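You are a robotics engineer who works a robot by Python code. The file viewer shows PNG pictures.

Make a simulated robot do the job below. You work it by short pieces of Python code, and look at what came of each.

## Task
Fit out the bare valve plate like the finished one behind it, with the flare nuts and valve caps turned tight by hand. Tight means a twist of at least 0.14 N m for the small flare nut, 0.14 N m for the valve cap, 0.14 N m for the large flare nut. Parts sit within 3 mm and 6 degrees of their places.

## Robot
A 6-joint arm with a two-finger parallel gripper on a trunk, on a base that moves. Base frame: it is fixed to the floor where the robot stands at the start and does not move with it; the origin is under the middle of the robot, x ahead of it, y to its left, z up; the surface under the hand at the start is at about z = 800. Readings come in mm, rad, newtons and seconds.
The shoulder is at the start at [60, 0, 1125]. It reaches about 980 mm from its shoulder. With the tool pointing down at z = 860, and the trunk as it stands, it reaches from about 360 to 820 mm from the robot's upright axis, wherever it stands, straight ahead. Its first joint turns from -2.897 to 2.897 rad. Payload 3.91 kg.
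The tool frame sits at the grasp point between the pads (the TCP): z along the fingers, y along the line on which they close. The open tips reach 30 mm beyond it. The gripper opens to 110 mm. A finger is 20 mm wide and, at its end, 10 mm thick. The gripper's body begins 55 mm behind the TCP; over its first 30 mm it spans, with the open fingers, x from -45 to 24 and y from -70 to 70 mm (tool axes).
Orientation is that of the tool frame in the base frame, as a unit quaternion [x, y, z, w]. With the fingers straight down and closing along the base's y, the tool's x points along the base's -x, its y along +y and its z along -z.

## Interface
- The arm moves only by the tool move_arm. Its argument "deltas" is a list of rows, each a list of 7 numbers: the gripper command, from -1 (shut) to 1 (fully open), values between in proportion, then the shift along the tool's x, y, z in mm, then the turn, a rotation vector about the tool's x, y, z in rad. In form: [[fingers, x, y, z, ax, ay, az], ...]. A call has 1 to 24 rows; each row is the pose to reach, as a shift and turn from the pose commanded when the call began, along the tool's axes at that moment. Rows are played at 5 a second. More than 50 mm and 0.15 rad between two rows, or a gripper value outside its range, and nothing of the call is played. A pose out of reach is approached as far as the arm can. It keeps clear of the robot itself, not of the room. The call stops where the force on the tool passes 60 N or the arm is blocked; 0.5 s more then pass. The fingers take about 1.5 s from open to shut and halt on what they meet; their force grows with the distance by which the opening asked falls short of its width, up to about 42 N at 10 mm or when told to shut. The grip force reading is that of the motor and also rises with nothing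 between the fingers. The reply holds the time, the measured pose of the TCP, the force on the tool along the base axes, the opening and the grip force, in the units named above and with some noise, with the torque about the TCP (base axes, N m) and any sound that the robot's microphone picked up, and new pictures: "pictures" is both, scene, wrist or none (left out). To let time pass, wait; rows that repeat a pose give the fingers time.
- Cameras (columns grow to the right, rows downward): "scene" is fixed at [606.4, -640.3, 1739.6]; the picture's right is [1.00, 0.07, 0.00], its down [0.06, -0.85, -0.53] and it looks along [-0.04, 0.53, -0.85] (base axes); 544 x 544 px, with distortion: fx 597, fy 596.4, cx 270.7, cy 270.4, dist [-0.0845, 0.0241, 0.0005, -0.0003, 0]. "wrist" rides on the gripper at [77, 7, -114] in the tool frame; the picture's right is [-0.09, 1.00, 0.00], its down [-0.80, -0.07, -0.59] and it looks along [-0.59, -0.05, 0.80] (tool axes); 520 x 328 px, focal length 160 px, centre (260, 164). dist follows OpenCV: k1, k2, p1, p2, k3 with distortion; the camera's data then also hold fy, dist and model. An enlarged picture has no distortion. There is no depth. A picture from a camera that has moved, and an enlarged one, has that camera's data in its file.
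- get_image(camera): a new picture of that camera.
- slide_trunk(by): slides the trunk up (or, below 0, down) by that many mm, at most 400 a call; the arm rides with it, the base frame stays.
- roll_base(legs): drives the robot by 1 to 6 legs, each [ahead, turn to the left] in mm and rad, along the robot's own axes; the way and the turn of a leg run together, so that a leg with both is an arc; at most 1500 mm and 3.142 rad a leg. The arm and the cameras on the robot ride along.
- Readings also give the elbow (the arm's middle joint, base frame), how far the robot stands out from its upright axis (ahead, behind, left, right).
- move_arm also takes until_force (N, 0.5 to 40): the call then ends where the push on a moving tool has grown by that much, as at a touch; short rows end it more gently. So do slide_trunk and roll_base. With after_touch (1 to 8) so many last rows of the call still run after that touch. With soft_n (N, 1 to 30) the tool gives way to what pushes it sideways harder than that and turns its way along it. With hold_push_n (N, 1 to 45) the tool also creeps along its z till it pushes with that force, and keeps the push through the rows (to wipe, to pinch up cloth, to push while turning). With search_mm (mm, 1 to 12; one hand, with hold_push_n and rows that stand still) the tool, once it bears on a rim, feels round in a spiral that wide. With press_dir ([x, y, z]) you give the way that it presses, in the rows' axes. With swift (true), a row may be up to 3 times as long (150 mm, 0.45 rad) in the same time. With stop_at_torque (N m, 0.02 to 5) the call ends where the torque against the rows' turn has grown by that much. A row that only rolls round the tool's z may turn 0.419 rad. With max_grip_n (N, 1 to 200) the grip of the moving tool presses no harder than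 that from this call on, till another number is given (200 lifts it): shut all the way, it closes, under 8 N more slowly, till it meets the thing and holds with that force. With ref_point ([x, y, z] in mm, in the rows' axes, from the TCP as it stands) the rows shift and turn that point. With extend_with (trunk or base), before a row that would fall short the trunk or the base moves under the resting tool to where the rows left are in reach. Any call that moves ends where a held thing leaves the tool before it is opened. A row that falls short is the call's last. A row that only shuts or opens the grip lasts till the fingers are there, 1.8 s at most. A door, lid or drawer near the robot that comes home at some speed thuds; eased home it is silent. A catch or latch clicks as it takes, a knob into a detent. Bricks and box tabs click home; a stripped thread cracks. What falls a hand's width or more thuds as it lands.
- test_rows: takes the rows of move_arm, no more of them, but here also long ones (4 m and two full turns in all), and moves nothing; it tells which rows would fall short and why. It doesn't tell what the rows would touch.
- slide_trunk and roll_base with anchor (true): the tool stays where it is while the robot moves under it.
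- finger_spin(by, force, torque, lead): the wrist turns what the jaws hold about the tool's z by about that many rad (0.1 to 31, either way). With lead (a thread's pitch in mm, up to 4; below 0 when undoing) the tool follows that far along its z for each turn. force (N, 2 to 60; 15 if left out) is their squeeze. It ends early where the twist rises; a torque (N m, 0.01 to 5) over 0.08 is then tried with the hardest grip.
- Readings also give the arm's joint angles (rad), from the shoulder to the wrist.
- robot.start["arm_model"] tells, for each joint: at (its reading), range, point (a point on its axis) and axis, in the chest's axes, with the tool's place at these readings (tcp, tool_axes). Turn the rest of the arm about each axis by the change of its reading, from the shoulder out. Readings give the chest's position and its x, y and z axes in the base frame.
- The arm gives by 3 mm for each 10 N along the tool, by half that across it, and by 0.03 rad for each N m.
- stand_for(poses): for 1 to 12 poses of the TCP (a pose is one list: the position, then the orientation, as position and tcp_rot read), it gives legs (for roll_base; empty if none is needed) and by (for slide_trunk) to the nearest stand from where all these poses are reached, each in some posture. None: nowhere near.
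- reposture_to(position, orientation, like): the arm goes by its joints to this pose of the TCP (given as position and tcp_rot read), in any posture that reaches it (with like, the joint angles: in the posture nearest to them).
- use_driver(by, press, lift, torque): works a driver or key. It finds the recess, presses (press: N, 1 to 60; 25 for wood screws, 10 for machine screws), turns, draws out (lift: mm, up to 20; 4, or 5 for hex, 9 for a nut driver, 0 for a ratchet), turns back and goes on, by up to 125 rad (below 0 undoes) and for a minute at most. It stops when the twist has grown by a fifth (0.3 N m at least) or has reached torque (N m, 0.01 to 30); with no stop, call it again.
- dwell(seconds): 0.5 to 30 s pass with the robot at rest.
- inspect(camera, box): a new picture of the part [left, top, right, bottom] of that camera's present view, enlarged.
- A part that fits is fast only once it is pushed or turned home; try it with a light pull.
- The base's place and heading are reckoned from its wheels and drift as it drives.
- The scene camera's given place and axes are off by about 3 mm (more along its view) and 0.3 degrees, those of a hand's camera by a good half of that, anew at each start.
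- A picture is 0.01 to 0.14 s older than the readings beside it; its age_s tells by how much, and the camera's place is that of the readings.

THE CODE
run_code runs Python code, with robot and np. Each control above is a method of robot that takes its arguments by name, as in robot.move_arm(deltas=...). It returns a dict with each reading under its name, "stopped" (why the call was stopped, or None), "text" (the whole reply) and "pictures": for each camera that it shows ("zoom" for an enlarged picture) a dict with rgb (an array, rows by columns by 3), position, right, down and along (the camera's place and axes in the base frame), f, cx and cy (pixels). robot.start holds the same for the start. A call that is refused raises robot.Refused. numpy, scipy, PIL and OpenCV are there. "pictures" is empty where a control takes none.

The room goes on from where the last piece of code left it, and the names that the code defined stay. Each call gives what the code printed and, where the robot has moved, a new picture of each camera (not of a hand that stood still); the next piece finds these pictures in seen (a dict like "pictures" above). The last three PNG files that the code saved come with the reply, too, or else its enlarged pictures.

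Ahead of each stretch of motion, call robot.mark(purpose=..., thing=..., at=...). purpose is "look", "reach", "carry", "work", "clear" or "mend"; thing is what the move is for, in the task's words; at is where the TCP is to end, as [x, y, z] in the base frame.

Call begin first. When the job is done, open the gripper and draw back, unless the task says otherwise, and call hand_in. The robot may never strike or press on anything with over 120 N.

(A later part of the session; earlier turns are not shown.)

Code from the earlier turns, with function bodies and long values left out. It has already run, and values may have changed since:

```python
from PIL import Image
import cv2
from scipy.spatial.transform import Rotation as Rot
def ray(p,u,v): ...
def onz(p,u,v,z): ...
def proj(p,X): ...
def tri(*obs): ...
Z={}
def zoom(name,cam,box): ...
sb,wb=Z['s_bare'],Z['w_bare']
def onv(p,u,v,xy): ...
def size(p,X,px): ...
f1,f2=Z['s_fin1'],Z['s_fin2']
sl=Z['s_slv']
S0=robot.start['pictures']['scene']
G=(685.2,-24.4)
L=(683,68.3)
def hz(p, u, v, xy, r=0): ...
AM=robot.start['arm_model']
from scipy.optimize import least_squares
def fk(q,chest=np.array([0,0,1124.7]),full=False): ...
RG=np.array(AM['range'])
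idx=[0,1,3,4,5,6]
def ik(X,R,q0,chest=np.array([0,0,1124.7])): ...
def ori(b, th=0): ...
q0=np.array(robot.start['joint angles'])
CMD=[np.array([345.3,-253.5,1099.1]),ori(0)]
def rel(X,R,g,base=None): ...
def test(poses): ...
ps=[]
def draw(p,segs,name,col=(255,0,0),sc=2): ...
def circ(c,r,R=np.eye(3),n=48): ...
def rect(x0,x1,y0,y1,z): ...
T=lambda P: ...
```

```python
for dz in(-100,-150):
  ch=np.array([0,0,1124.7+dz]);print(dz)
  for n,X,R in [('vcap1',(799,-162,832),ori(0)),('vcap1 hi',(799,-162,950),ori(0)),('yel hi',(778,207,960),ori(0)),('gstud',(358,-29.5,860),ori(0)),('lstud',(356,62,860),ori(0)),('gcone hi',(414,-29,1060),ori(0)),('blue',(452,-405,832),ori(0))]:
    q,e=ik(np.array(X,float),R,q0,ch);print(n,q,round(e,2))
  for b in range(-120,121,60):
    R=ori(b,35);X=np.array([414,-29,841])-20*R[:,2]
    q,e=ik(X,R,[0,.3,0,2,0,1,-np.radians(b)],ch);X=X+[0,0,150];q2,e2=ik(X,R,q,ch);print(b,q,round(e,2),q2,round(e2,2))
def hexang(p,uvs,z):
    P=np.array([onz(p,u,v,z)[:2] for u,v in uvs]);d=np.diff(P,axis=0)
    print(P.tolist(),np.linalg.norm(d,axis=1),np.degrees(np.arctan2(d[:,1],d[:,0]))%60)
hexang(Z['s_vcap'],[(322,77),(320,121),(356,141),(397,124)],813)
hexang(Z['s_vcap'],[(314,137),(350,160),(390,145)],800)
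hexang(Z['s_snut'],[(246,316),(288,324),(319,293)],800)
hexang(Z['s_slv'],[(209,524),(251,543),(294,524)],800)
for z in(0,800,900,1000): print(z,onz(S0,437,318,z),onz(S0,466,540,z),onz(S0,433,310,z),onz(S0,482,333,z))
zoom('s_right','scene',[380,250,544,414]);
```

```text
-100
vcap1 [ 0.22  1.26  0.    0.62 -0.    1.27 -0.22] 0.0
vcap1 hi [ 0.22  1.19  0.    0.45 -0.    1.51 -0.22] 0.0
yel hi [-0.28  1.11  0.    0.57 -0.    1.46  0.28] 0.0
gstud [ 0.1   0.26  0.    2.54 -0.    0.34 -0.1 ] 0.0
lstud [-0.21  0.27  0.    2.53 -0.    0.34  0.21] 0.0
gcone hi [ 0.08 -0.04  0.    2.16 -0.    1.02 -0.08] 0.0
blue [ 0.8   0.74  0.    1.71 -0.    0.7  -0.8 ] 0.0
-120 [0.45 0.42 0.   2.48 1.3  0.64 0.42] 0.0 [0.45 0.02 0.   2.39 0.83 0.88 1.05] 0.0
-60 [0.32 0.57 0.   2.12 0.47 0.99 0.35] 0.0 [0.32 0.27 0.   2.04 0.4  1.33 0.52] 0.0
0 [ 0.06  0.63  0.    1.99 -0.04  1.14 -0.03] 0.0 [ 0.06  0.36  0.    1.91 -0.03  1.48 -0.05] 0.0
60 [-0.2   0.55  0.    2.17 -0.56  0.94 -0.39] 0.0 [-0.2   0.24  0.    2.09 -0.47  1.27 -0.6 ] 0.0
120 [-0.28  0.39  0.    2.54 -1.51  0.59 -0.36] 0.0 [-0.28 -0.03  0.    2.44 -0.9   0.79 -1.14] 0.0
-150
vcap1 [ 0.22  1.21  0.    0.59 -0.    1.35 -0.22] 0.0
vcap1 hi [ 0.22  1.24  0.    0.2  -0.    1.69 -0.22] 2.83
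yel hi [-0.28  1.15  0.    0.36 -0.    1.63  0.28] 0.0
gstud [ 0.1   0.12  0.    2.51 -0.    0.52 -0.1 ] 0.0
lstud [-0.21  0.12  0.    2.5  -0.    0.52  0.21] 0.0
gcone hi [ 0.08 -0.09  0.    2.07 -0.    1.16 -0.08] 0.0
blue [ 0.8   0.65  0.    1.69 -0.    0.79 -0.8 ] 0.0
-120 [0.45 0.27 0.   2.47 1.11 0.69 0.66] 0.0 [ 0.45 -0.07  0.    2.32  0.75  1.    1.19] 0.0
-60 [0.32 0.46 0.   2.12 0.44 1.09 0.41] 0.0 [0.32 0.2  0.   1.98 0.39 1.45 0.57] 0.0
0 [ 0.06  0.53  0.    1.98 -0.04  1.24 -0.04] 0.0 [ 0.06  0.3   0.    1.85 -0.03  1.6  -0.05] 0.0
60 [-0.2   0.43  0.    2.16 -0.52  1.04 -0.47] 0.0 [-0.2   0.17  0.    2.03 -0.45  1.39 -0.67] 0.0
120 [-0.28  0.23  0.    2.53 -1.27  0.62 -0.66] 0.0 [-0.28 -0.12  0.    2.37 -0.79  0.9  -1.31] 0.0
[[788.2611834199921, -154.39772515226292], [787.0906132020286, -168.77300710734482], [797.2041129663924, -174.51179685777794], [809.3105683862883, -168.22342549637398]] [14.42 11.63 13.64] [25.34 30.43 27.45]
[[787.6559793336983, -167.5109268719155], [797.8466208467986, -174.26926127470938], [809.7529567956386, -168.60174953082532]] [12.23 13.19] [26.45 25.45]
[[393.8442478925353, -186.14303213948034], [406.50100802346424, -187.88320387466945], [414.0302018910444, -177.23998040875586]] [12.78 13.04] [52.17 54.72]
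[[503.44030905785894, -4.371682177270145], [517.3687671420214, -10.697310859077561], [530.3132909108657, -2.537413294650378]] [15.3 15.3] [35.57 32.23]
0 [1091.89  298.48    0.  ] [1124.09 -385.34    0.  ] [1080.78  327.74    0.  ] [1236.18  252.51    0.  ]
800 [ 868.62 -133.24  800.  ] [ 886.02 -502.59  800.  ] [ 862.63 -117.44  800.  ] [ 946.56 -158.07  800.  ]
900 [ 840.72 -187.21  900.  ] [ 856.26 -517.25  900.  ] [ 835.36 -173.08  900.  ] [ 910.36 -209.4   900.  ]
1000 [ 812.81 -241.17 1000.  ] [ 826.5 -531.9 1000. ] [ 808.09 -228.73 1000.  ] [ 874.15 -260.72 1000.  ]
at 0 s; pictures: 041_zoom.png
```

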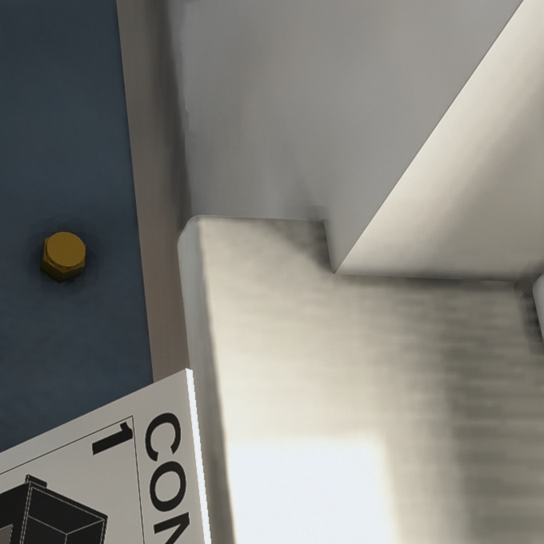

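```python
from scipy.spatial.transform import Slerp
LOG=[];LAST={}
def G(w): return float(np.clip(2*w/110-1,-1,1))
GR=[1.0]
def pose(r): return np.array(r['position'],float),Rot.from_quat(r['tcp_rot']).as_matrix()
def show(r):
    X,R=pose(r);e=Rot.from_matrix(R@CMD[1].T).as_rotvec()
    print('t',r['time_s'],'pos',X,'err',X-CMD[0],'rot err(mrad)',e*1000,'F',r['wrist_force'],'T',r['ft_torque'],'w',r['grip_width'],'gf',r['grip_force'],'stop',r['stopped'])
def play(poses,gs,**kw):
    rows=[rel(X,R,g) for (X,R),g in zip(poses,gs)]
    r=robot.move_arm(deltas=rows,**kw);LOG.append(r);LAST['r']=r
    CMD[0]=np.array(poses[-1][0],float);CMD[1]=poses[-1][1];GR[0]=gs[-1]
    return r
def path(wps,step=42,astep=0.13,rnd=40,nmin=2):
    P=[CMD[0]]+[np.array(w[0],float) for w in wps];Rs=[CMD[1]]+[w[1] for w in wps]
    n=len(P)-1;sl=Slerp(np.arange(n+1),Rot.from_matrix(np.array(Rs)))
    P=np.array(P);Ls=np.linalg.norm(np.diff(P,axis=0),axis=1)
    u=np.linspace(0,n,n*200+1);X=np.stack([np.interp(u,np.arange(n+1),P[:,k]) for k in range(3)],1)
    for i in range(1,n):
        d=min(rnd,Ls[i-1]*.5,Ls[i]*.5)
        if d<1e-3: continue
        a=d/Ls[i-1];b=d/Ls[i];A=P[i]+(P[i-1]-P[i])*a;B=P[i]+(P[i+1]-P[i])*b
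        m=(u>i-a)&(u<i+b);t=np.where(u[m]<i,.5*(u[m]-(i-a))/a,.5+.5*(u[m]-i)/b)[:,None]
        X[m]=(1-t)**2*A+2*t*(1-t)*P[i]+t*t*B
    RR=sl(u);da=(RR[:-1].inv()*RR[1:]).magnitude()
    s=np.r_[0,np.cumsum(np.maximum(np.maximum(np.linalg.norm(np.diff(X,axis=0),axis=1)/step,da/astep),1e-9))]
    N=max(nmin,int(np.ceil(s[-1]+1.2)));w=np.ones(N)
    if N>=3: w[0]=.6;w[-1]=.35
    if N>=5: w[-2]=.85
    c=np.cumsum(w)/w.sum()*s[-1];uu=np.clip(np.interp(c,s,u),0,n)
    out=[(np.array([np.interp(v,u,X[:,k]) for k in range(3)]),sl(v).as_matrix()) for v in uu]
    out[-1]=(P[-1],Rs[-1]);return out
def go(wps,g=None,gfrom=0.0,gto=0.7,step=42,astep=0.13,rnd=40,hold=0,**kw):
    ps=path(wps,step,astep,rnd);ps+=[ps[-1]]*hold;g0=GR[0];g=g0 if g is None else g
    f=np.clip((np.arange(1,len(ps)+1)/len(ps)-gfrom)/max(gto-gfrom,1e-6),0,1);gs=list(g0+(g-g0)*f)
    k=int(np.ceil(len(ps)/24));m=int(np.ceil(len(ps)/k))
    for i in range(0,len(ps),m):
        r=play(ps[i:i+m],gs[i:i+m],**kw)
        if r['stopped']: print('STOPPED',r['text']);break
    show(r);return r
robot.mark(purpose='reach',thing='valve cap',at=[799,-162,832])
r=robot.slide_trunk(by=-100);print(r['text']);CMD[0]=CMD[0]+[0,0,-100]
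r=go([((700,-178,985),ori(12))],g=G(44));print(r['text'])
zoom('w1_caps','wrist',[150,90,330,204]);zoom('w1_all','wrist',[60,0,460,252]);
```

```text
time_s: 1.8
position: [345.5, -254.6, 999.6]
tcp_rot: [0.0, 1.0, 0.0, 0.0]
wrist_force: [0.1, -0.1, -0.4]
ft_torque: [-0.03, -0.01, -0.02]
grip_width: 109.8
grip_force: 0.2
joint angles: [0.728, 0.103, 0.0, 2.183, 0.0, 0.855, -0.728]
elbow: [119.3, -54.6, 1417.5]
trunk travel left (down, up): [-450.0, 160.0]
robot x, y, heading: [0.0, 1.5, 0.002]
stands out: [405.0, 260.0, 263.0, 325.0]
chest position: [0.8, 0.0, 1024.3]
chest axes: [[1.0, 0.0001, -0.0001], [-0.0001, 1.0, 0.0001], [0.0001, -0.0001, 1.0]]
t 4.3 pos [ 700.5 -176.5  984.6] err [ 0.5  1.5 -0.4] rot err(mrad) [1.99 0.21 3.04] F [0.1, -0.7, 0.5] T [0.0, -0.01, 0.0] w 44.2 gf 0.0 stop None
time_s: 4.3
position: [700.5, -176.5, 984.6]
tcp_rot: [-0.106, 0.994, 0.001, 0.0]
wrist_force: [0.1, -0.7, 0.5]
ft_torque: [0.0, -0.01, 0.0]
grip_width: 44.2
grip_force: 0.0
joint angles: [0.269, 0.77, 0.0, 1.164, 0.002, 1.21, -0.483]
elbow: [354.2, -84.1, 1285.3]
joints allow a turn about the tool's z of: [3.491, -2.443]
trunk travel left (down, up): [-450.0, 160.0]
robot x, y, heading: [0.0, 1.5, 0.002]
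stands out: [749.0, 260.0, 263.0, 263.0]
chest position: [0.8, 0.1, 1024.3]
chest axes: [[1.0, 0.0, -0.0001], [0.0, 1.0, -0.0001], [0.0001, 0.0001, 1.0]]
at 4 s; pictures: scene, wrist, 044_zoom.png, 045_zoom.png
```

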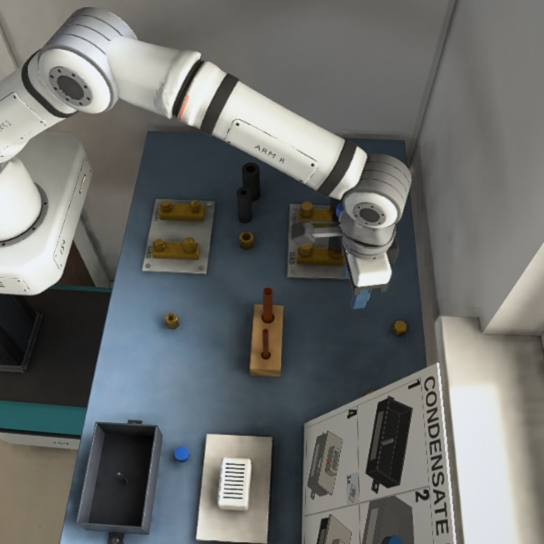

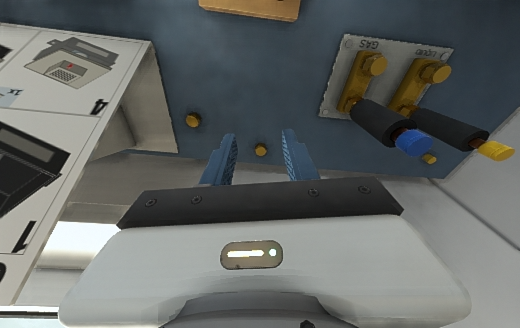

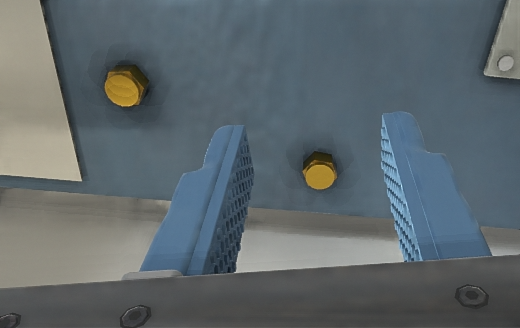

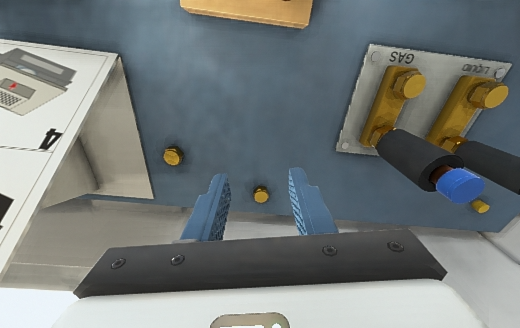

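```python
W1=seen['wrist']
for i in range(4):
    r=robot.get_image(camera='wrist');p=r['pictures']['wrist'];print(r.get('position'),r.get('time_s'),p['position'],p['along'].tolist(),p['right'].tolist())
print(r.keys())
zoom('w1_c','wrist',[180,108,280,171]);zoom('w1_fin','wrist',[310,25,470,126]);zoom('s_hand2','scene',[280,170,420,310]);
```

```text
None None [ 623.6 -185.2 1099.7] [0.5899, 0.0762, -0.8038] [-0.1255, 0.9921, 0.002]
None None [ 623.6 -185.2 1099.7] [0.5899, 0.0762, -0.8038] [-0.1255, 0.9921, 0.002]
None None [ 623.6 -185.2 1099.7] [0.5899, 0.0762, -0.8038] [-0.1255, 0.9921, 0.002]
None None [ 623.6 -185.2 1099.7] [0.5899, 0.0762, -0.8038] [-0.1255, 0.9921, 0.002]
dict_keys(['stopped', 'text', 'taken', 'pictures'])
at 4 s; pictures: 051_zoom.png, 052_zoom.png, 053_zoom.png
```

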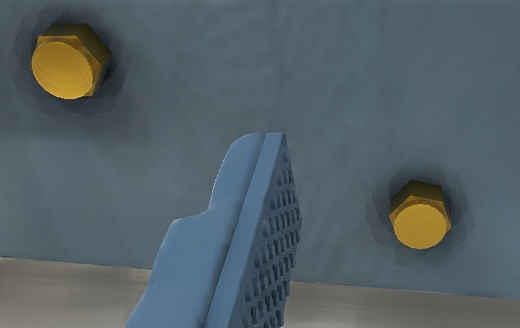

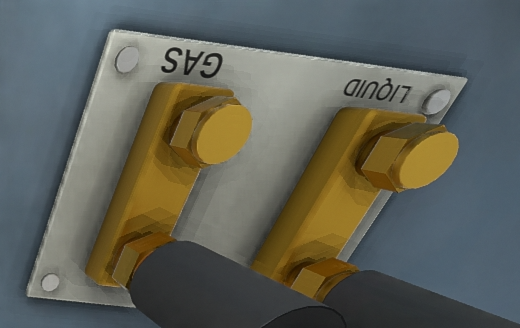

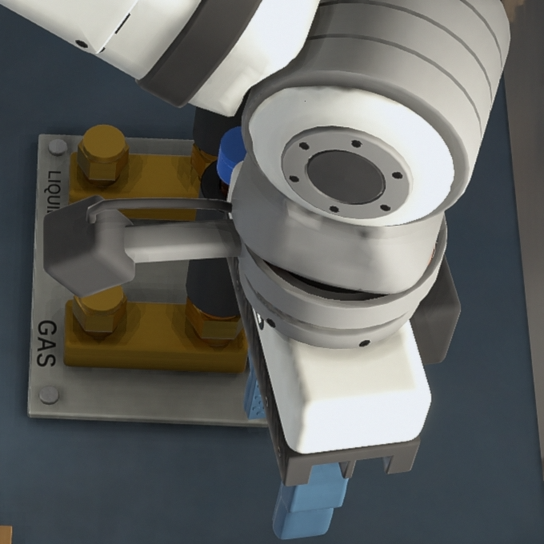

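```python
wc=Z['w1_c'];wf=Z['w1_fin']
print('cap1',tri((wc,420,227),(Z['s_vcap'],362,97)))
print('cap2',onz(wc,63,70,818))
hexang(wc,[(53,24),(91,24),(111,53)],800);hexang(wc,[(391,197),(412,180),(441,186)],800)
print('screws',tri((wf,127,59),(f1,77,462)),tri((wf,50,283),(f1,404,476)),tri((wf,437,102),(f1,90,76)))
print('fin caps',tri((wf,224,134),(f1,159,303)),tri((wf,429,160),(f1,163,66)))
print('blue',tri((W1,420,143),(f1,383,77)),'yel',tri((W1,502,152),(f2,287,70)),'loose yel',tri((W1,431,160),(Z['s_yel'],273,247)))
print('board bottom',tri((W1,151,41),(S0,304,424)),'foot far',onz(W1,178,153,802))
o,d=ray(S0,439,363)
for t in np.arange(700,860,25):
    X=o+t*d;print(X,proj(W1,X))
print(onz(W1,30,258,1000))
```

```text
cap1 (array([ 799.45, -161.06,  815.62]), [0.53, 0.53])
cap2 [ 749.63 -293.85  818.  ]
[[740.4236306000182, -302.22089516117177], [738.708638522582, -288.5895692518792], [748.7846394398792, -282.392188176653]] [13.74 11.83] [37.17 31.59]
[[796.6473442776309, -173.14063271755398], [787.6698323633454, -165.49954954970892], [788.9536982783496, -153.36357386713468]] [11.79 12.2 ] [19.6  23.96]
screws (array([605.83, -56.32, 806.41]), [1.7, 1.7]) (array([708.67, -48.58, 796.13]), [0.37, 0.37]) (array([603.91,  70.36, 833.95]), [0.63, 0.63])
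fin caps (array([627.52, -19.38, 841.3 ]), [2.1, 2.1]) (array([625.08,  46.77, 870.95]), [1.6, 1.6])
blue (array([682.78, -19.96, 959.39]), [3.12, 3.12]) yel (array([680.57,  65.83, 963.66]), [2.6, 2.6]) loose yel (array([777.17, 210.64, 813.6 ]), [1.62, 1.62])
board bottom (array([ 638.69, -342.62,  806.01]), [0.71, 0.71]) foot far [ 834.58 -339.88  802.  ]
[ 777.29 -363.17 1119.93] [[-254.61  471.19]]
[ 783.39 -353.27 1097.8 ] [[-99.93 375.14]]
[ 789.5  -343.37 1075.67] [[-10.42 319.55]]
[ 795.6  -333.47 1053.53] [[ 47.95 283.31]]
[ 801.7  -323.58 1031.4 ] [[ 89.02 257.81]]
[ 807.81 -313.68 1009.27] [[119.48 238.89]]
[ 813.91 -303.78  987.14] [[142.98 224.29]]
[ 893.97 -467.11 1000.  ]
at 4 s; pictures: none, as the robot has not moved
```

```python
r=go([((790,-163,925),ori(25)),((799,-162,872),ori(25))],g=G(42),rnd=30)
W2=r['pictures'].get('wrist')
zoom('w2_c','wrist',[200,100,320,176]);
```

```text
t 6.1 pos [ 798.8 -161.7  871.5] err [-0.2  0.3 -0.5] rot err(mrad) [ 2.39 -1.52 -5.07] F [0.2, 0.1, 0.1] T [0.01, -0.01, 0.02] w 42.3 gf 0.0 stop None
at 6 s; pictures: scene, wrist, 055_zoom.png
```

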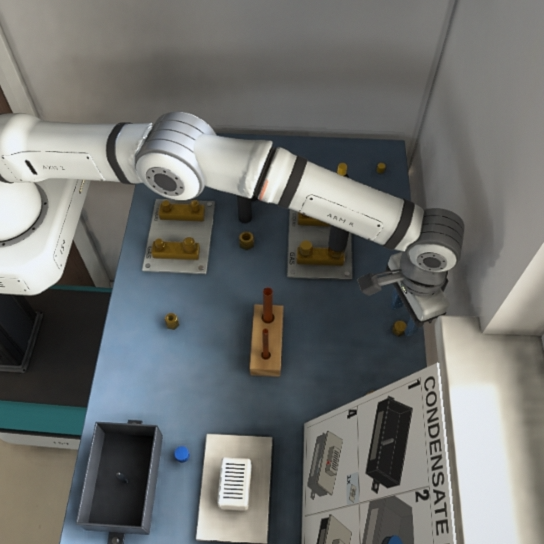

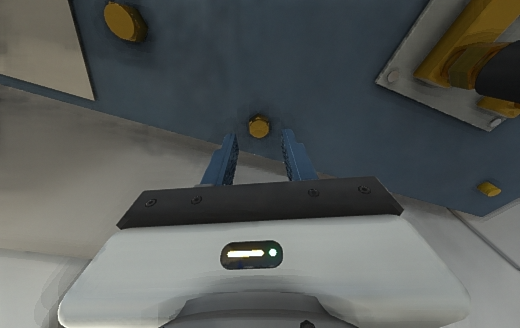

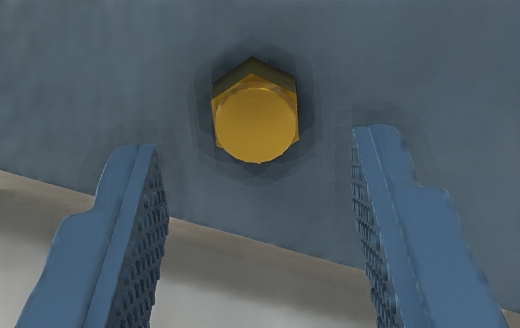

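```python
CAMT=np.array([77,7,-114.])
def toolpose(r): return pose(r)
Xm,Rm=pose(LAST['r'])
for n,p,rr in(('start',robot.start['pictures']['wrist'],robot.start),('W1',W1,LOG[0]),('W2',W2,LOG[1])):
    X,R=pose(rr);print(n,R.T@(p['position']-X),(R.T@p['right']).round(4).tolist(),(R.T@p['down']).round(4).tolist(),(R.T@p['along']).round(4).tolist())
w2=Z['w2_c']
def hexa(c,af,ang,R=np.eye(3)):
    a=np.radians(ang)+np.arange(7)*np.pi/3;r=af/np.sqrt(3);return np.array(c)+np.stack([r*np.cos(a),r*np.sin(a),0*a],1)@R.T
def fingers(X,R,w):
    o=[]
    for s in(-1,1):
        o.append(rect(-10,10,s*w/2,s*(w/2+10),30)@R.T+X)
        o.append(np.array([[10,s*w/2,30],[10,s*w/2,-30]])@R.T+X);o.append(np.array([[-10,s*w/2,30],[-10,s*w/2,-30]])@R.T+X)
    return o
c,e=tri((w2,256,125),(wc,420,227),(Z['s_vcap'],362,97));print(c,e,tri((w2,256,125),(wc,420,227)))
draw(w2,fingers(Xm,Rm,42.3)+[circ(c,10.4),hexa(c-[0,0,4],22,25),hexa(c-[0,0,17],22,25)],'h.png');
```

```text
start [  76.3    6.3 -113.5] [-0.0888, 0.996, -0.0004] [-0.8012, -0.0718, -0.5941] [-0.5918, -0.0524, 0.8044]
W1 [  76.98    7.94 -115.1 ] [-0.0865, 0.9963, 0.0] [-0.8009, -0.0696, -0.5948] [-0.5925, -0.0515, 0.8038]
Traceback (most recent call last):
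  File "code18", line 6, in <module>
    X,R=pose(rr);print(n,R.T@(p['position']-X),(R.T@p['right']).round(4).tolist(),(R.T@p['down']).round(4).tolist(),(R.T@p['along']).round(4).tolist())
                              ~^^^^^^^^^^^^
TypeError: 'NoneType' object is not subscriptable
at 6 s; pictures: none, as the robot has not moved
```

```python
W2=seen['wrist']
def camR(p): return np.stack([p['right'],p['down'],p['along']],1)
W0=robot.start['pictures']['wrist']
for n,p,rr,cm in(('start',W0,robot.start,(np.array([345.3,-253.5,1099.1]),ori(0))),('W1',W1,LOG[0],(np.array([700,-178,985.]),ori(12))),('W2',W2,LOG[1],(np.array([799,-162,872.]),ori(25)))):
    X,R=pose(rr);print(n,R.T@(p['position']-X),(R.T@camR(p)).T.round(4).tolist())
    X,R=cm;print('  cmd',R.T@(p['position']-X),(R.T@camR(p)).T.round(4).tolist())
    X,R=fk(rr['joint angles'],np.array(rr['chest position']));print('  fk',X,R.T@(p['position']-X))
w2=Z['w2_c']
def hexa(c,af,ang,R=np.eye(3)):
    a=np.radians(ang)+np.arange(7)*np.pi/3;r=af/np.sqrt(3);return np.array(c)+np.stack([r*np.cos(a),r*np.sin(a),0*a],1)@R.T
def fingers(X,R,w):
    o=[]
    for s in(-1,1):
        o.append(rect(-10,10,s*w/2,s*(w/2+10),30)@R.T+X)
        o.append(np.array([[10,s*w/2,30],[10,s*w/2,-30]])@R.T+X);o.append(np.array([[-10,s*w/2,30],[-10,s*w/2,-30]])@R.T+X)
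    return o
c,e=tri((w2,256,125),(wc,420,227),(Z['s_vcap'],362,97));print(c,e,tri((w2,256,125),(wc,420,227)))
draw(w2,fingers(Xm,Rm,42.3)+[circ(c,10.4),hexa(c-[0,0,4],22,25),hexa(c-[0,0,17],22,25)],'h.png');
```

```text
start [  76.3    6.3 -113.5] [[-0.0888, 0.996, -0.0004], [-0.8012, -0.0718, -0.5941], [-0.5918, -0.0524, 0.8044]]
  cmd [  76.3    6.3 -113.5] [[-0.0888, 0.996, -0.0004], [-0.8012, -0.0718, -0.5941], [-0.5918, -0.0524, 0.8044]]
  fk [ 345.63 -254.11 1098.33] [  76.74    7.02 -114.19]
W1 [  76.98    7.94 -115.1 ] [[-0.0865, 0.9963, 0.0], [-0.8009, -0.0696, -0.5948], [-0.5925, -0.0515, 0.8038]]
  cmd [  76.23    8.84 -114.7 ] [[-0.0835, 0.9965, -0.002], [-0.801, -0.0683, -0.5948], [-0.5929, -0.0481, 0.8038]]
  fk [ 701.4  -176.12  984.09] [  78.1     7.92 -115.49]
W2 [  76.84    8.91 -113.87] [[-0.0875, 0.9961, -0.0009], [-0.8012, -0.0709, -0.5942], [-0.5919, -0.0513, 0.8044]]
  cmd [  77.12    9.48 -113.2 ] [[-0.0926, 0.9957, -0.0026], [-0.7994, -0.0759, -0.596], [-0.5936, -0.0531, 0.8031]]
  fk [ 799.81 -160.65  872.01] [  78.11    8.45 -113.42]
[ 798.87 -160.88  815.12] [1.41, 1.18, 0.45] (array([ 792.16, -162.22,  827.8 ]), [0.48, 0.48])
at 6 s; pictures: h.png
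```

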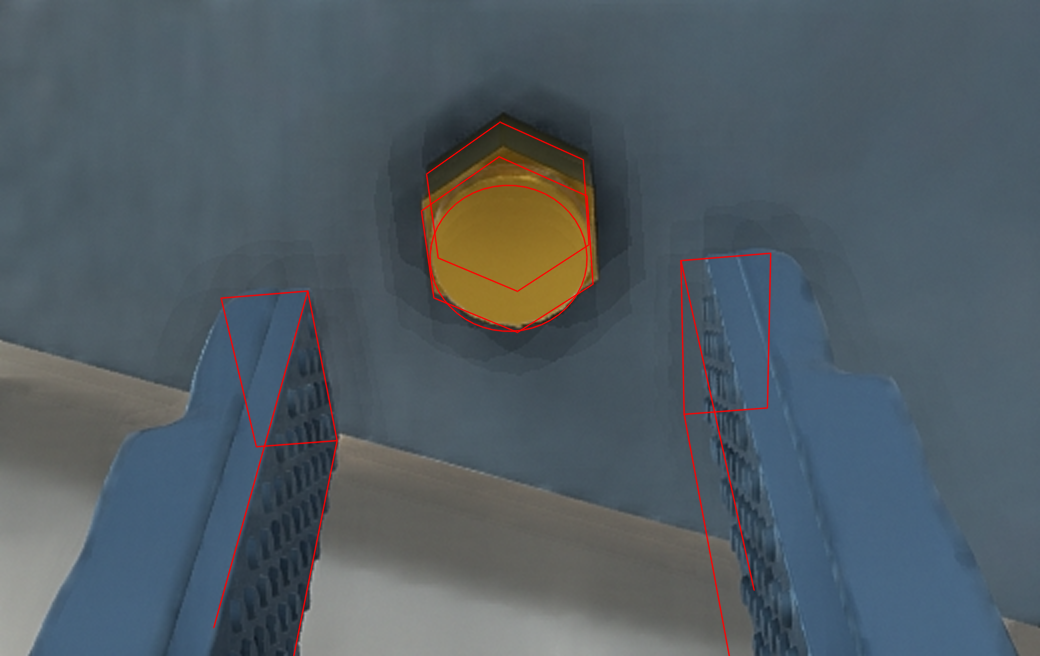

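```python
MR=np.mean([pose(rr)[1].T@camR(p) for p,rr in((W0,robot.start),(W1,LOG[0]),(W2,LOG[1]))],0)
MR=ori(0).T@camR(W0);U,_,Vt=np.linalg.svd(MR);MR=U@Vt
MT=np.array([77,7.4,-114.])
def tcam(p):
    q=dict(p);q['position']=MT.copy();q['right'],q['down'],q['along']=MR.T;return q
def wcam(p,X,R):
    q=dict(p);q['position']=X+R@MT;q['right'],q['down'],q['along']=(R@MR).T;return q
t2=tcam(w2)
for nm,(u,v) in dict(L=(155,145.5),R=(353,128.5),Lb=(169,219)).items(): print(nm,onz(t2,u,v,30))
tw=tcam(Z['w_pipe']);print('start R',onz(tw,362,117,30),onz(tw,353,181,30))
for zt in(815,817,819): print(zt,onz(t2,256,125.5,871.7-zt))
for u,v in[(252,56),(213,84),(296,76)]: print(onz(t2,u,v,871.7-800))
zoom('w2_f','wrist',[222,108,302,158]);
```

```text
L [ 10.01 -22.49  30.  ]
R [10.16 22.41 30.  ]
Lb [ -9.65 -22.59  30.  ]
start R [ 9.82 57.15 30.  ] [-9.41 57.03 30.  ]
815 [ 0.91 -0.37 56.7 ]
817 [ 1.8  -0.28 54.7 ]
819 [ 2.7  -0.19 52.7 ]
[14.38 -0.28 71.7 ]
[  7.56 -11.8   71.7 ]
[ 7.78 11.27 71.7 ]
at 6 s; pictures: 057_zoom.png
```

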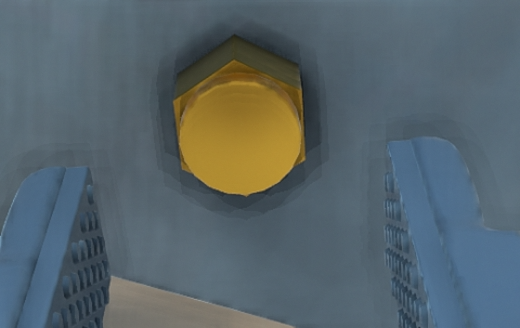

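```python
def grip(g=-1,**kw):
    r=play([(CMD[0].copy(),CMD[1])],[g],**kw);show(r);return r
X=CMD[0]+CMD[1]@np.array([1.0,-0.3,0]);X[2]=833.3
r=go([(X,ori(25))],g=G(33),step=20)
r=grip(-1)
zoom('w3','wrist',[222,108,302,158]);
```

```text
t 7.3 pos [ 799.2 -162.1  833.3] err [0.98 0.59 0.  ] rot err(mrad) [3.9  0.87 5.13] F [0.4, -0.2, 0.2] T [0.01, 0.0, 0.03] w 32.9 gf 0.0 stop None
t 8.0 pos [ 799.6 -162.2  833.1] err [ 1.38  0.49 -0.2 ] rot err(mrad) [3.9  0.87 5.13] F [0.2, -0.8, 0.7] T [0.01, 0.02, -0.02] w 21.0 gf 42.3 stop None
at 8 s; pictures: scene, wrist, 060_zoom.png
```

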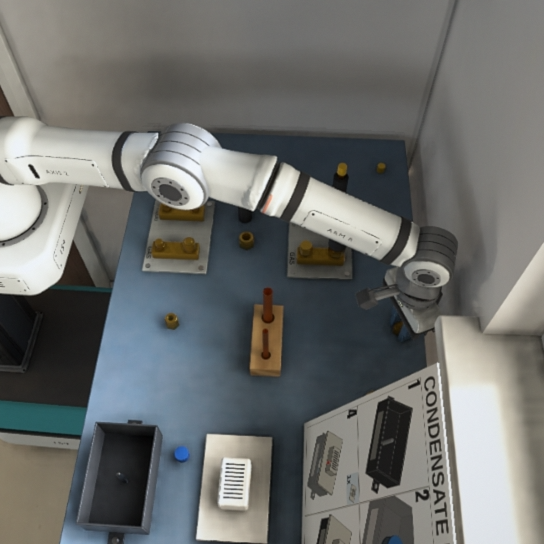

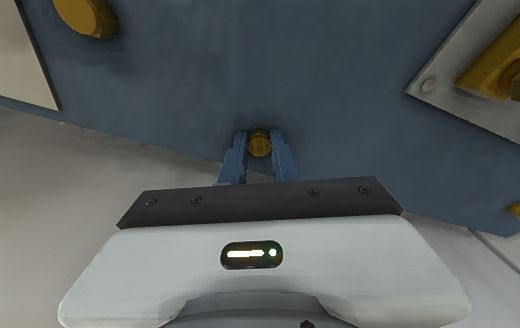

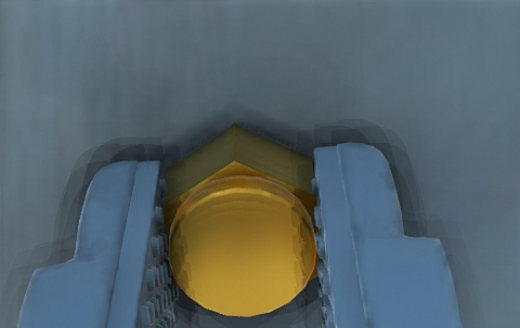

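```python
t3=tcam(Z['w3']);print(onz(t3,235,124,33.2),onz(t3,243,254,18),onz(t3,235,162,21.2))
robot.mark(purpose='carry',thing='valve cap',at=[356,62,872])
r=go([((790,-160,935),ori(28)),((640,-120,950),ori(75)),((400,30,945),ori(135)),((356,62,918),ori(150))],rnd=60);print(r['text'])
zoom('w4','wrist',[190,70,330,158]);zoom('w4b','wrist',[130,0,400,170]);zoom('s4','scene',[120,150,230,260]);
```

```text
[13.8   0.02 33.2 ] [ 0.14  0.02 18.  ] [13.28  0.08 21.2 ]
STOPPED time_s: 9.7
position: [741.1, -145.4, 938.8]
tcp_rot: [-0.386, 0.922, 0.001, 0.001]
wrist_force: [0.8, 0.7, 0.1]
ft_torque: [0.02, 0.03, 0.0]
grip_width: 0.3
grip_force: 33.0
joint angles: [0.211, 0.895, 0.0, 1.049, 0.002, 1.197, -1.004]
elbow: [390.3, -69.4, 1247.6]
joints allow a turn about the tool's z of: [4.014, -1.92]
trunk travel left (down, up): [-450.0, 160.0]
robot x, y, heading: [0.0, 1.5, 0.002]
stands out: [797.0, 260.0, 263.0, 263.0]
chest position: [1.2, -0.1, 1025.3]
chest axes: [[1.0, 0.0, -0.0012], [0.0, 1.0, 0.0001], [0.0012, -0.0001, 1.0]]
stopped in row 7: the held thing left the tool; the commanded pose is now the measured one
t 9.7 pos [ 741.1 -145.4  938.8] err [ 385.1 -207.4   20.8] rot err(mrad) [    2.83     1.63 -1825.02] F [0.8, 0.7, 0.1] T [0.02, 0.03, 0.0] w 0.3 gf 33.0 stop stopped in row 7: the held thing left the tool; the commanded pose is now the measured one
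time_s: 9.7
position: [741.1, -145.4, 938.8]
tcp_rot: [-0.386, 0.922, 0.001, 0.001]
wrist_force: [0.8, 0.7, 0.1]
ft_torque: [0.02, 0.03, 0.0]
grip_width: 0.3
grip_force: 33.0
joint angles: [0.211, 0.895, 0.0, 1.049, 0.002, 1.197, -1.004]
elbow: [390.3, -69.4, 1247.6]
joints allow a turn about the tool's z of: [4.014, -1.92]
trunk travel left (down, up): [-450.0, 160.0]
robot x, y, heading: [0.0, 1.5, 0.002]
stands out: [797.0, 260.0, 263.0, 263.0]
chest position: [1.2, -0.1, 1025.3]
chest axes: [[1.0, 0.0, -0.0012], [0.0, 1.0, 0.0001], [0.0012, -0.0001, 1.0]]
stopped in row 7: the held thing left the tool; the commanded pose is now the measured one
at 10 s; pictures: scene, wrist, 063_zoom.png, 064_zoom.png, 065_zoom.png
```

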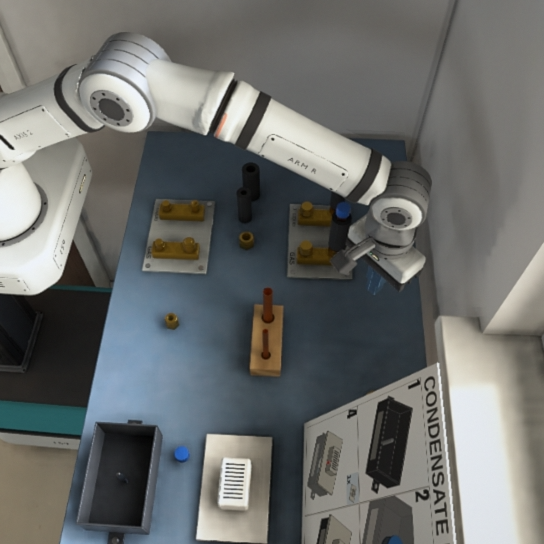

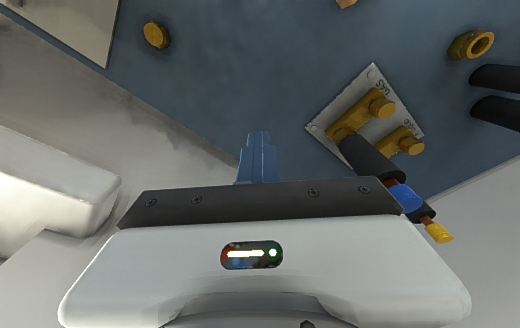

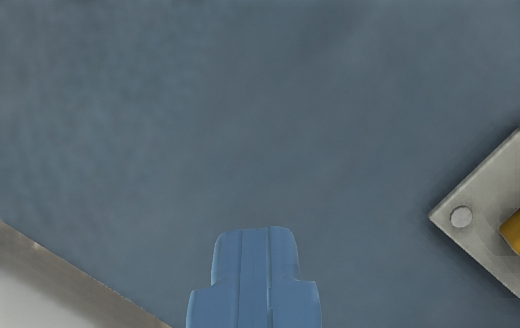

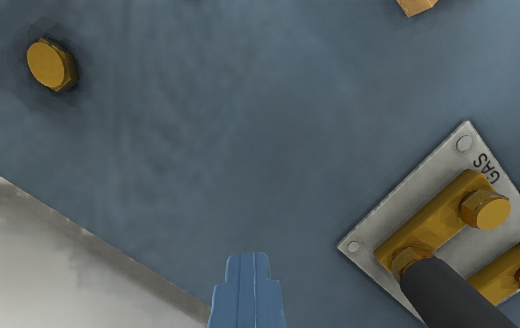

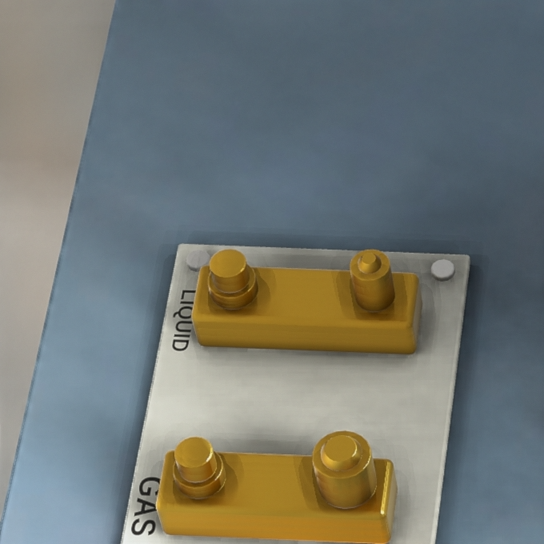

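```python
print(LAST['r'].keys())
print([ (k,LAST['r'][k]) for k in LAST['r'] if 'sound' in k or 'hear' in k])
zoom('a','scene',[280,220,460,400]);zoom('b','scene',[130,110,440,420]);zoom('c','wrist',[40,0,400,227]);
```

```text
dict_keys(['stopped', 'text', 'time_s', 'position', 'tcp_rot', 'wrist_force', 'ft_torque', 'grip_width', 'grip_force', 'joint angles', 'elbow', "joints allow a turn about the tool's z of", 'trunk travel left (down, up)', 'robot x, y, heading', 'stands out', 'chest position', 'chest axes', 'stopped in row 7', 'pictures'])
[]
at 12 s; pictures: 067_zoom.png, 068_zoom.png, 069_zoom.png
```

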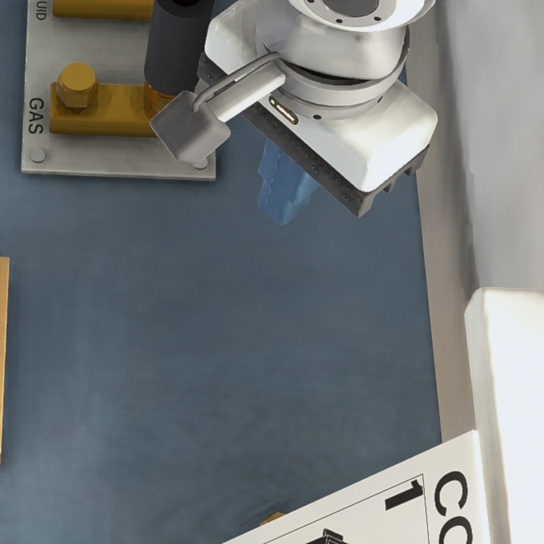

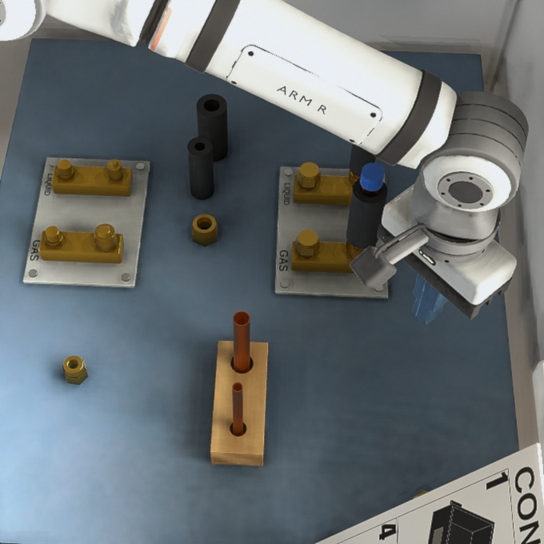

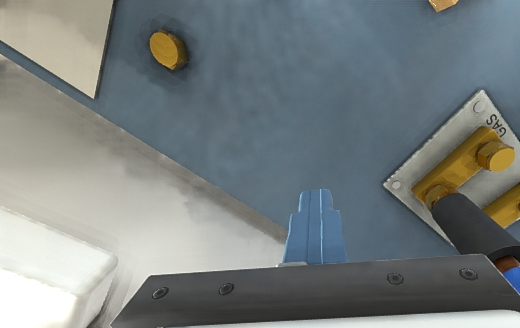

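```python
s=robot.get_image(camera='scene');w=robot.get_image(camera='wrist');print(s['text'],w['text'])
A=s['pictures']['scene']['rgb'];B=w['pictures']['wrist']['rgb']
Image.fromarray(cv2.resize(A,None,fx=2,fy=2,interpolation=cv2.INTER_CUBIC)).save('A.png')
Image.fromarray(cv2.resize(B,None,fx=2.5,fy=2.5,interpolation=cv2.INTER_CUBIC)).save('B.png')
d=np.abs(cv2.GaussianBlur(A,(3,3),0).astype(int)-cv2.GaussianBlur(S0['rgb'],(3,3),0).astype(int)).max(2)
Image.fromarray(cv2.resize(np.clip(d*4,0,255).astype(np.uint8),None,fx=2,fy=2)).save('D.png')
```

```text
taken taken
at 12 s; pictures: A.png, B.png, D.png
```

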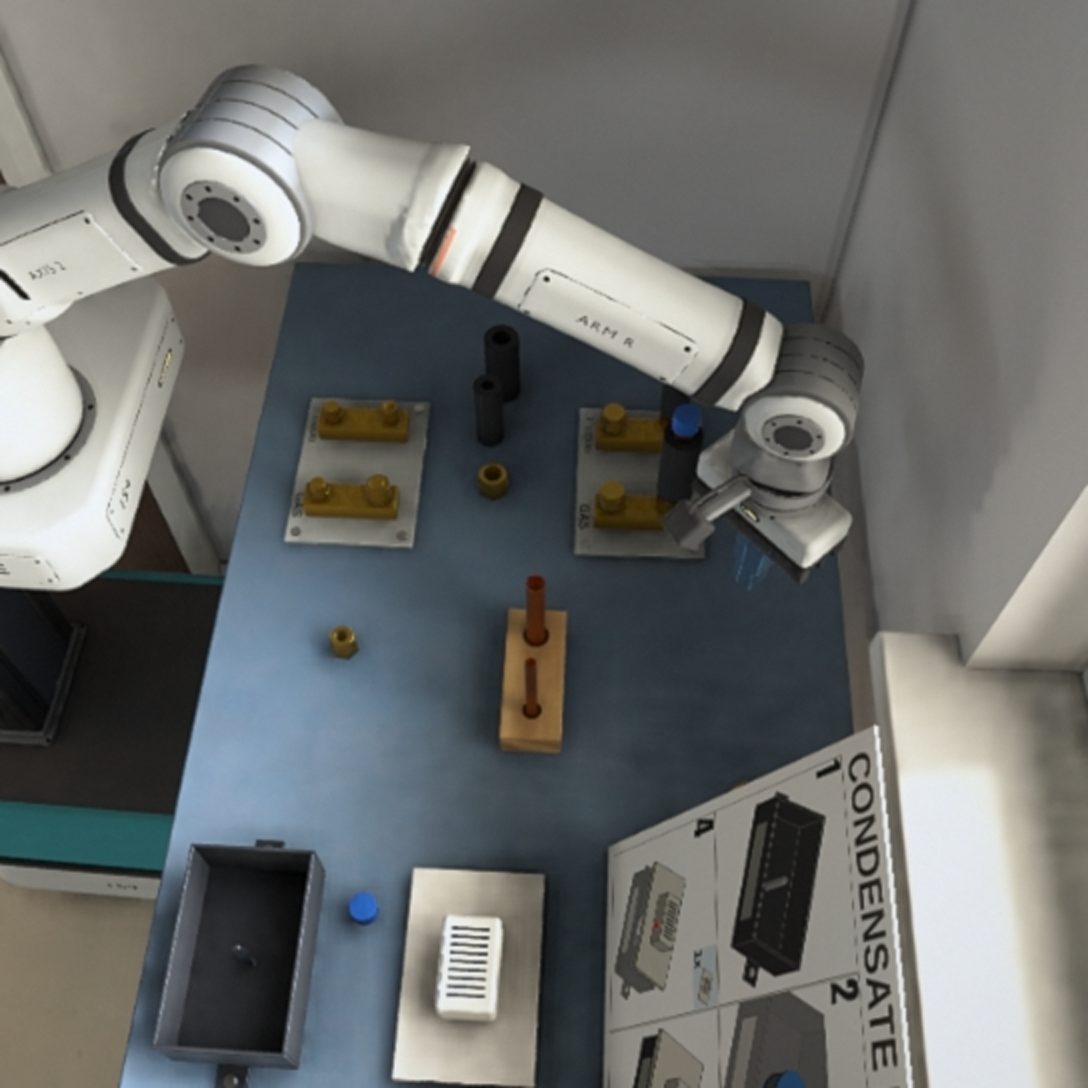

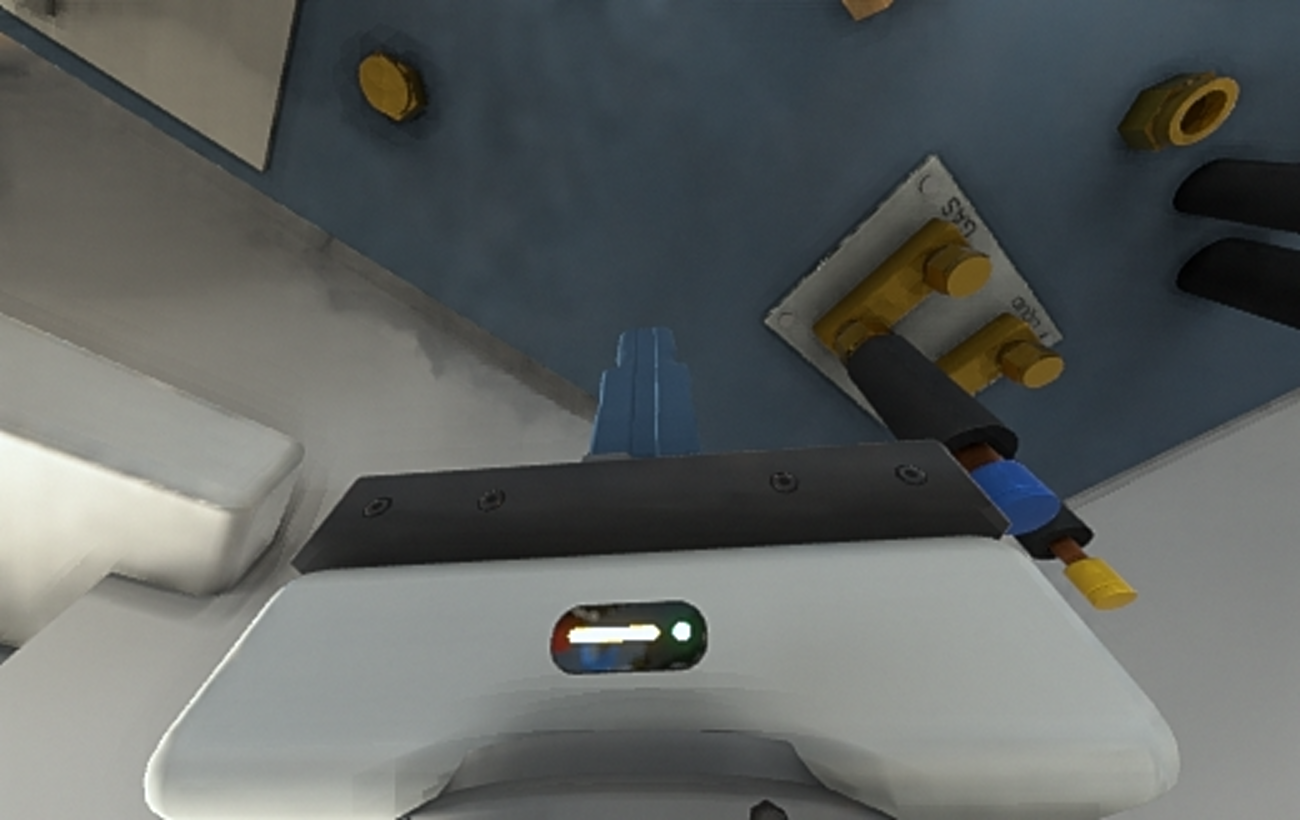

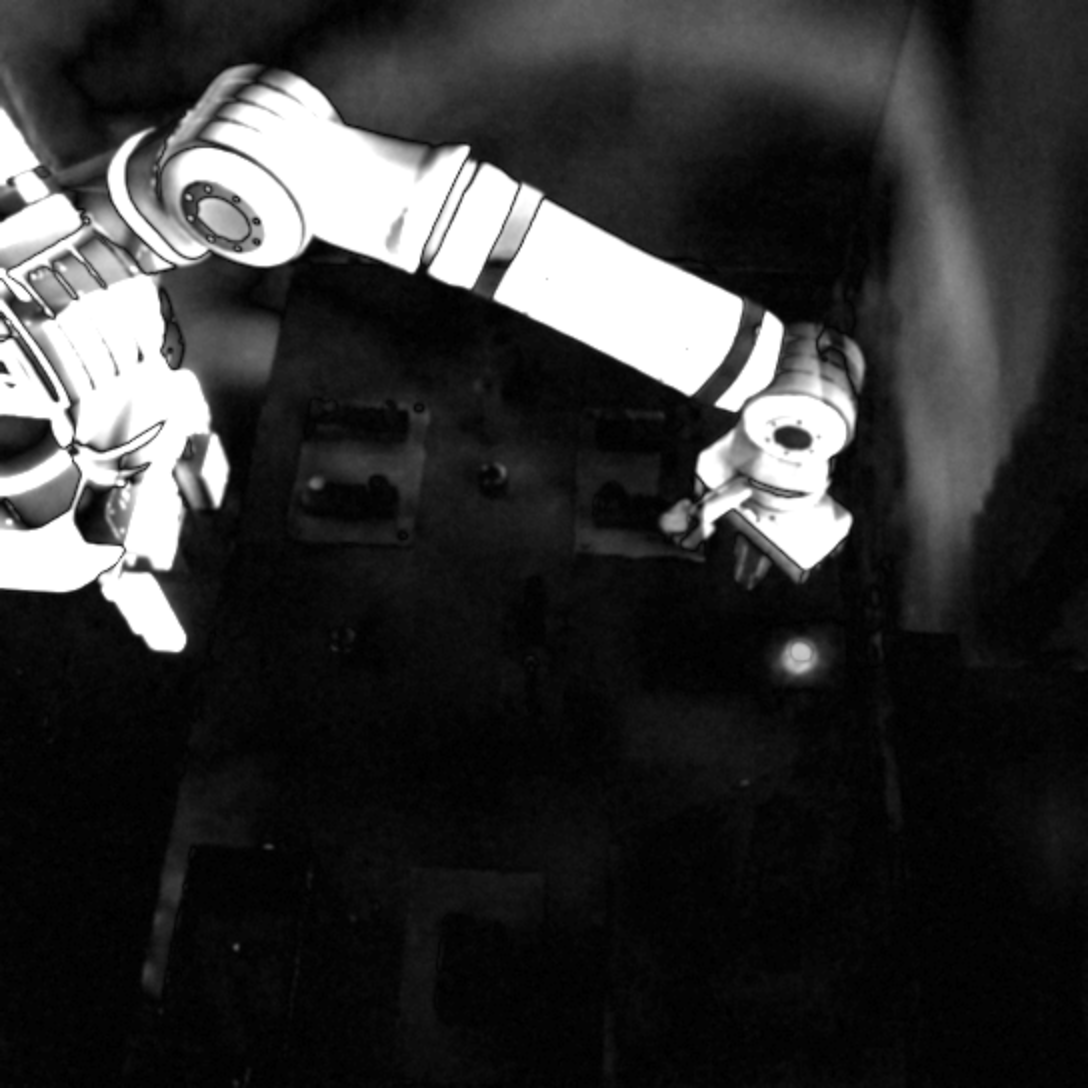

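```python
r=robot.dwell(seconds=0.5);print(r['text'])
CMD[0],CMD[1]=pose(r)
def ortho(p,z=800,x0=250,x1=900,y0=-650,y1=330,s=1.0):
    xs=np.arange(x0,x1,s);ys=np.arange(y1,y0,-s);XX,YY=np.meshgrid(xs,ys)
    P=np.stack([XX.ravel(),YY.ravel(),np.full(XX.size,z)],1)
    dep=(P-p['position'])@p['along']
    uv=np.concatenate([proj(p,P[i:i+50000]) for i in range(0,len(P),50000)]);uv[dep<1]=-10
    m=uv.reshape(*XX.shape,2).astype(np.float32)
    return cv2.remap(p['rgb'],m[...,0],m[...,1],cv2.INTER_CUBIC)
Image.fromarray(np.hstack([ortho(s['pictures']['scene']),ortho(w['pictures']['wrist'])])).save('A.png')
```

```text
time_s: 12.2
position: [739.6, -145.1, 940.9]
tcp_rot: [-0.382, 0.924, 0.001, -0.001]
wrist_force: [-0.1, 0.6, 0.0]
mean force: [0.12, -0.17, -0.03]
ft_torque: [0.01, 0.0, 0.01]
grip_width: 0.3
grip_force: 32.8
joint angles: [0.211, 0.899, 0.0, 1.04, 0.002, 1.206, -0.995]
elbow: [390.6, -70.5, 1243.1]
trunk travel left (down, up): [-450.0, 160.0]
robot x, y, heading: [0.0, 1.5, 0.002]
stands out: [796.0, 260.0, 263.0, 263.0]
chest position: [-0.1, -0.5, 1025.1]
chest axes: [[1.0, 0.0, -0.0002], [0.0, 1.0, 0.0], [0.0002, 0.0, 1.0]]
at 12 s; pictures: scene, wrist, A.png
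```

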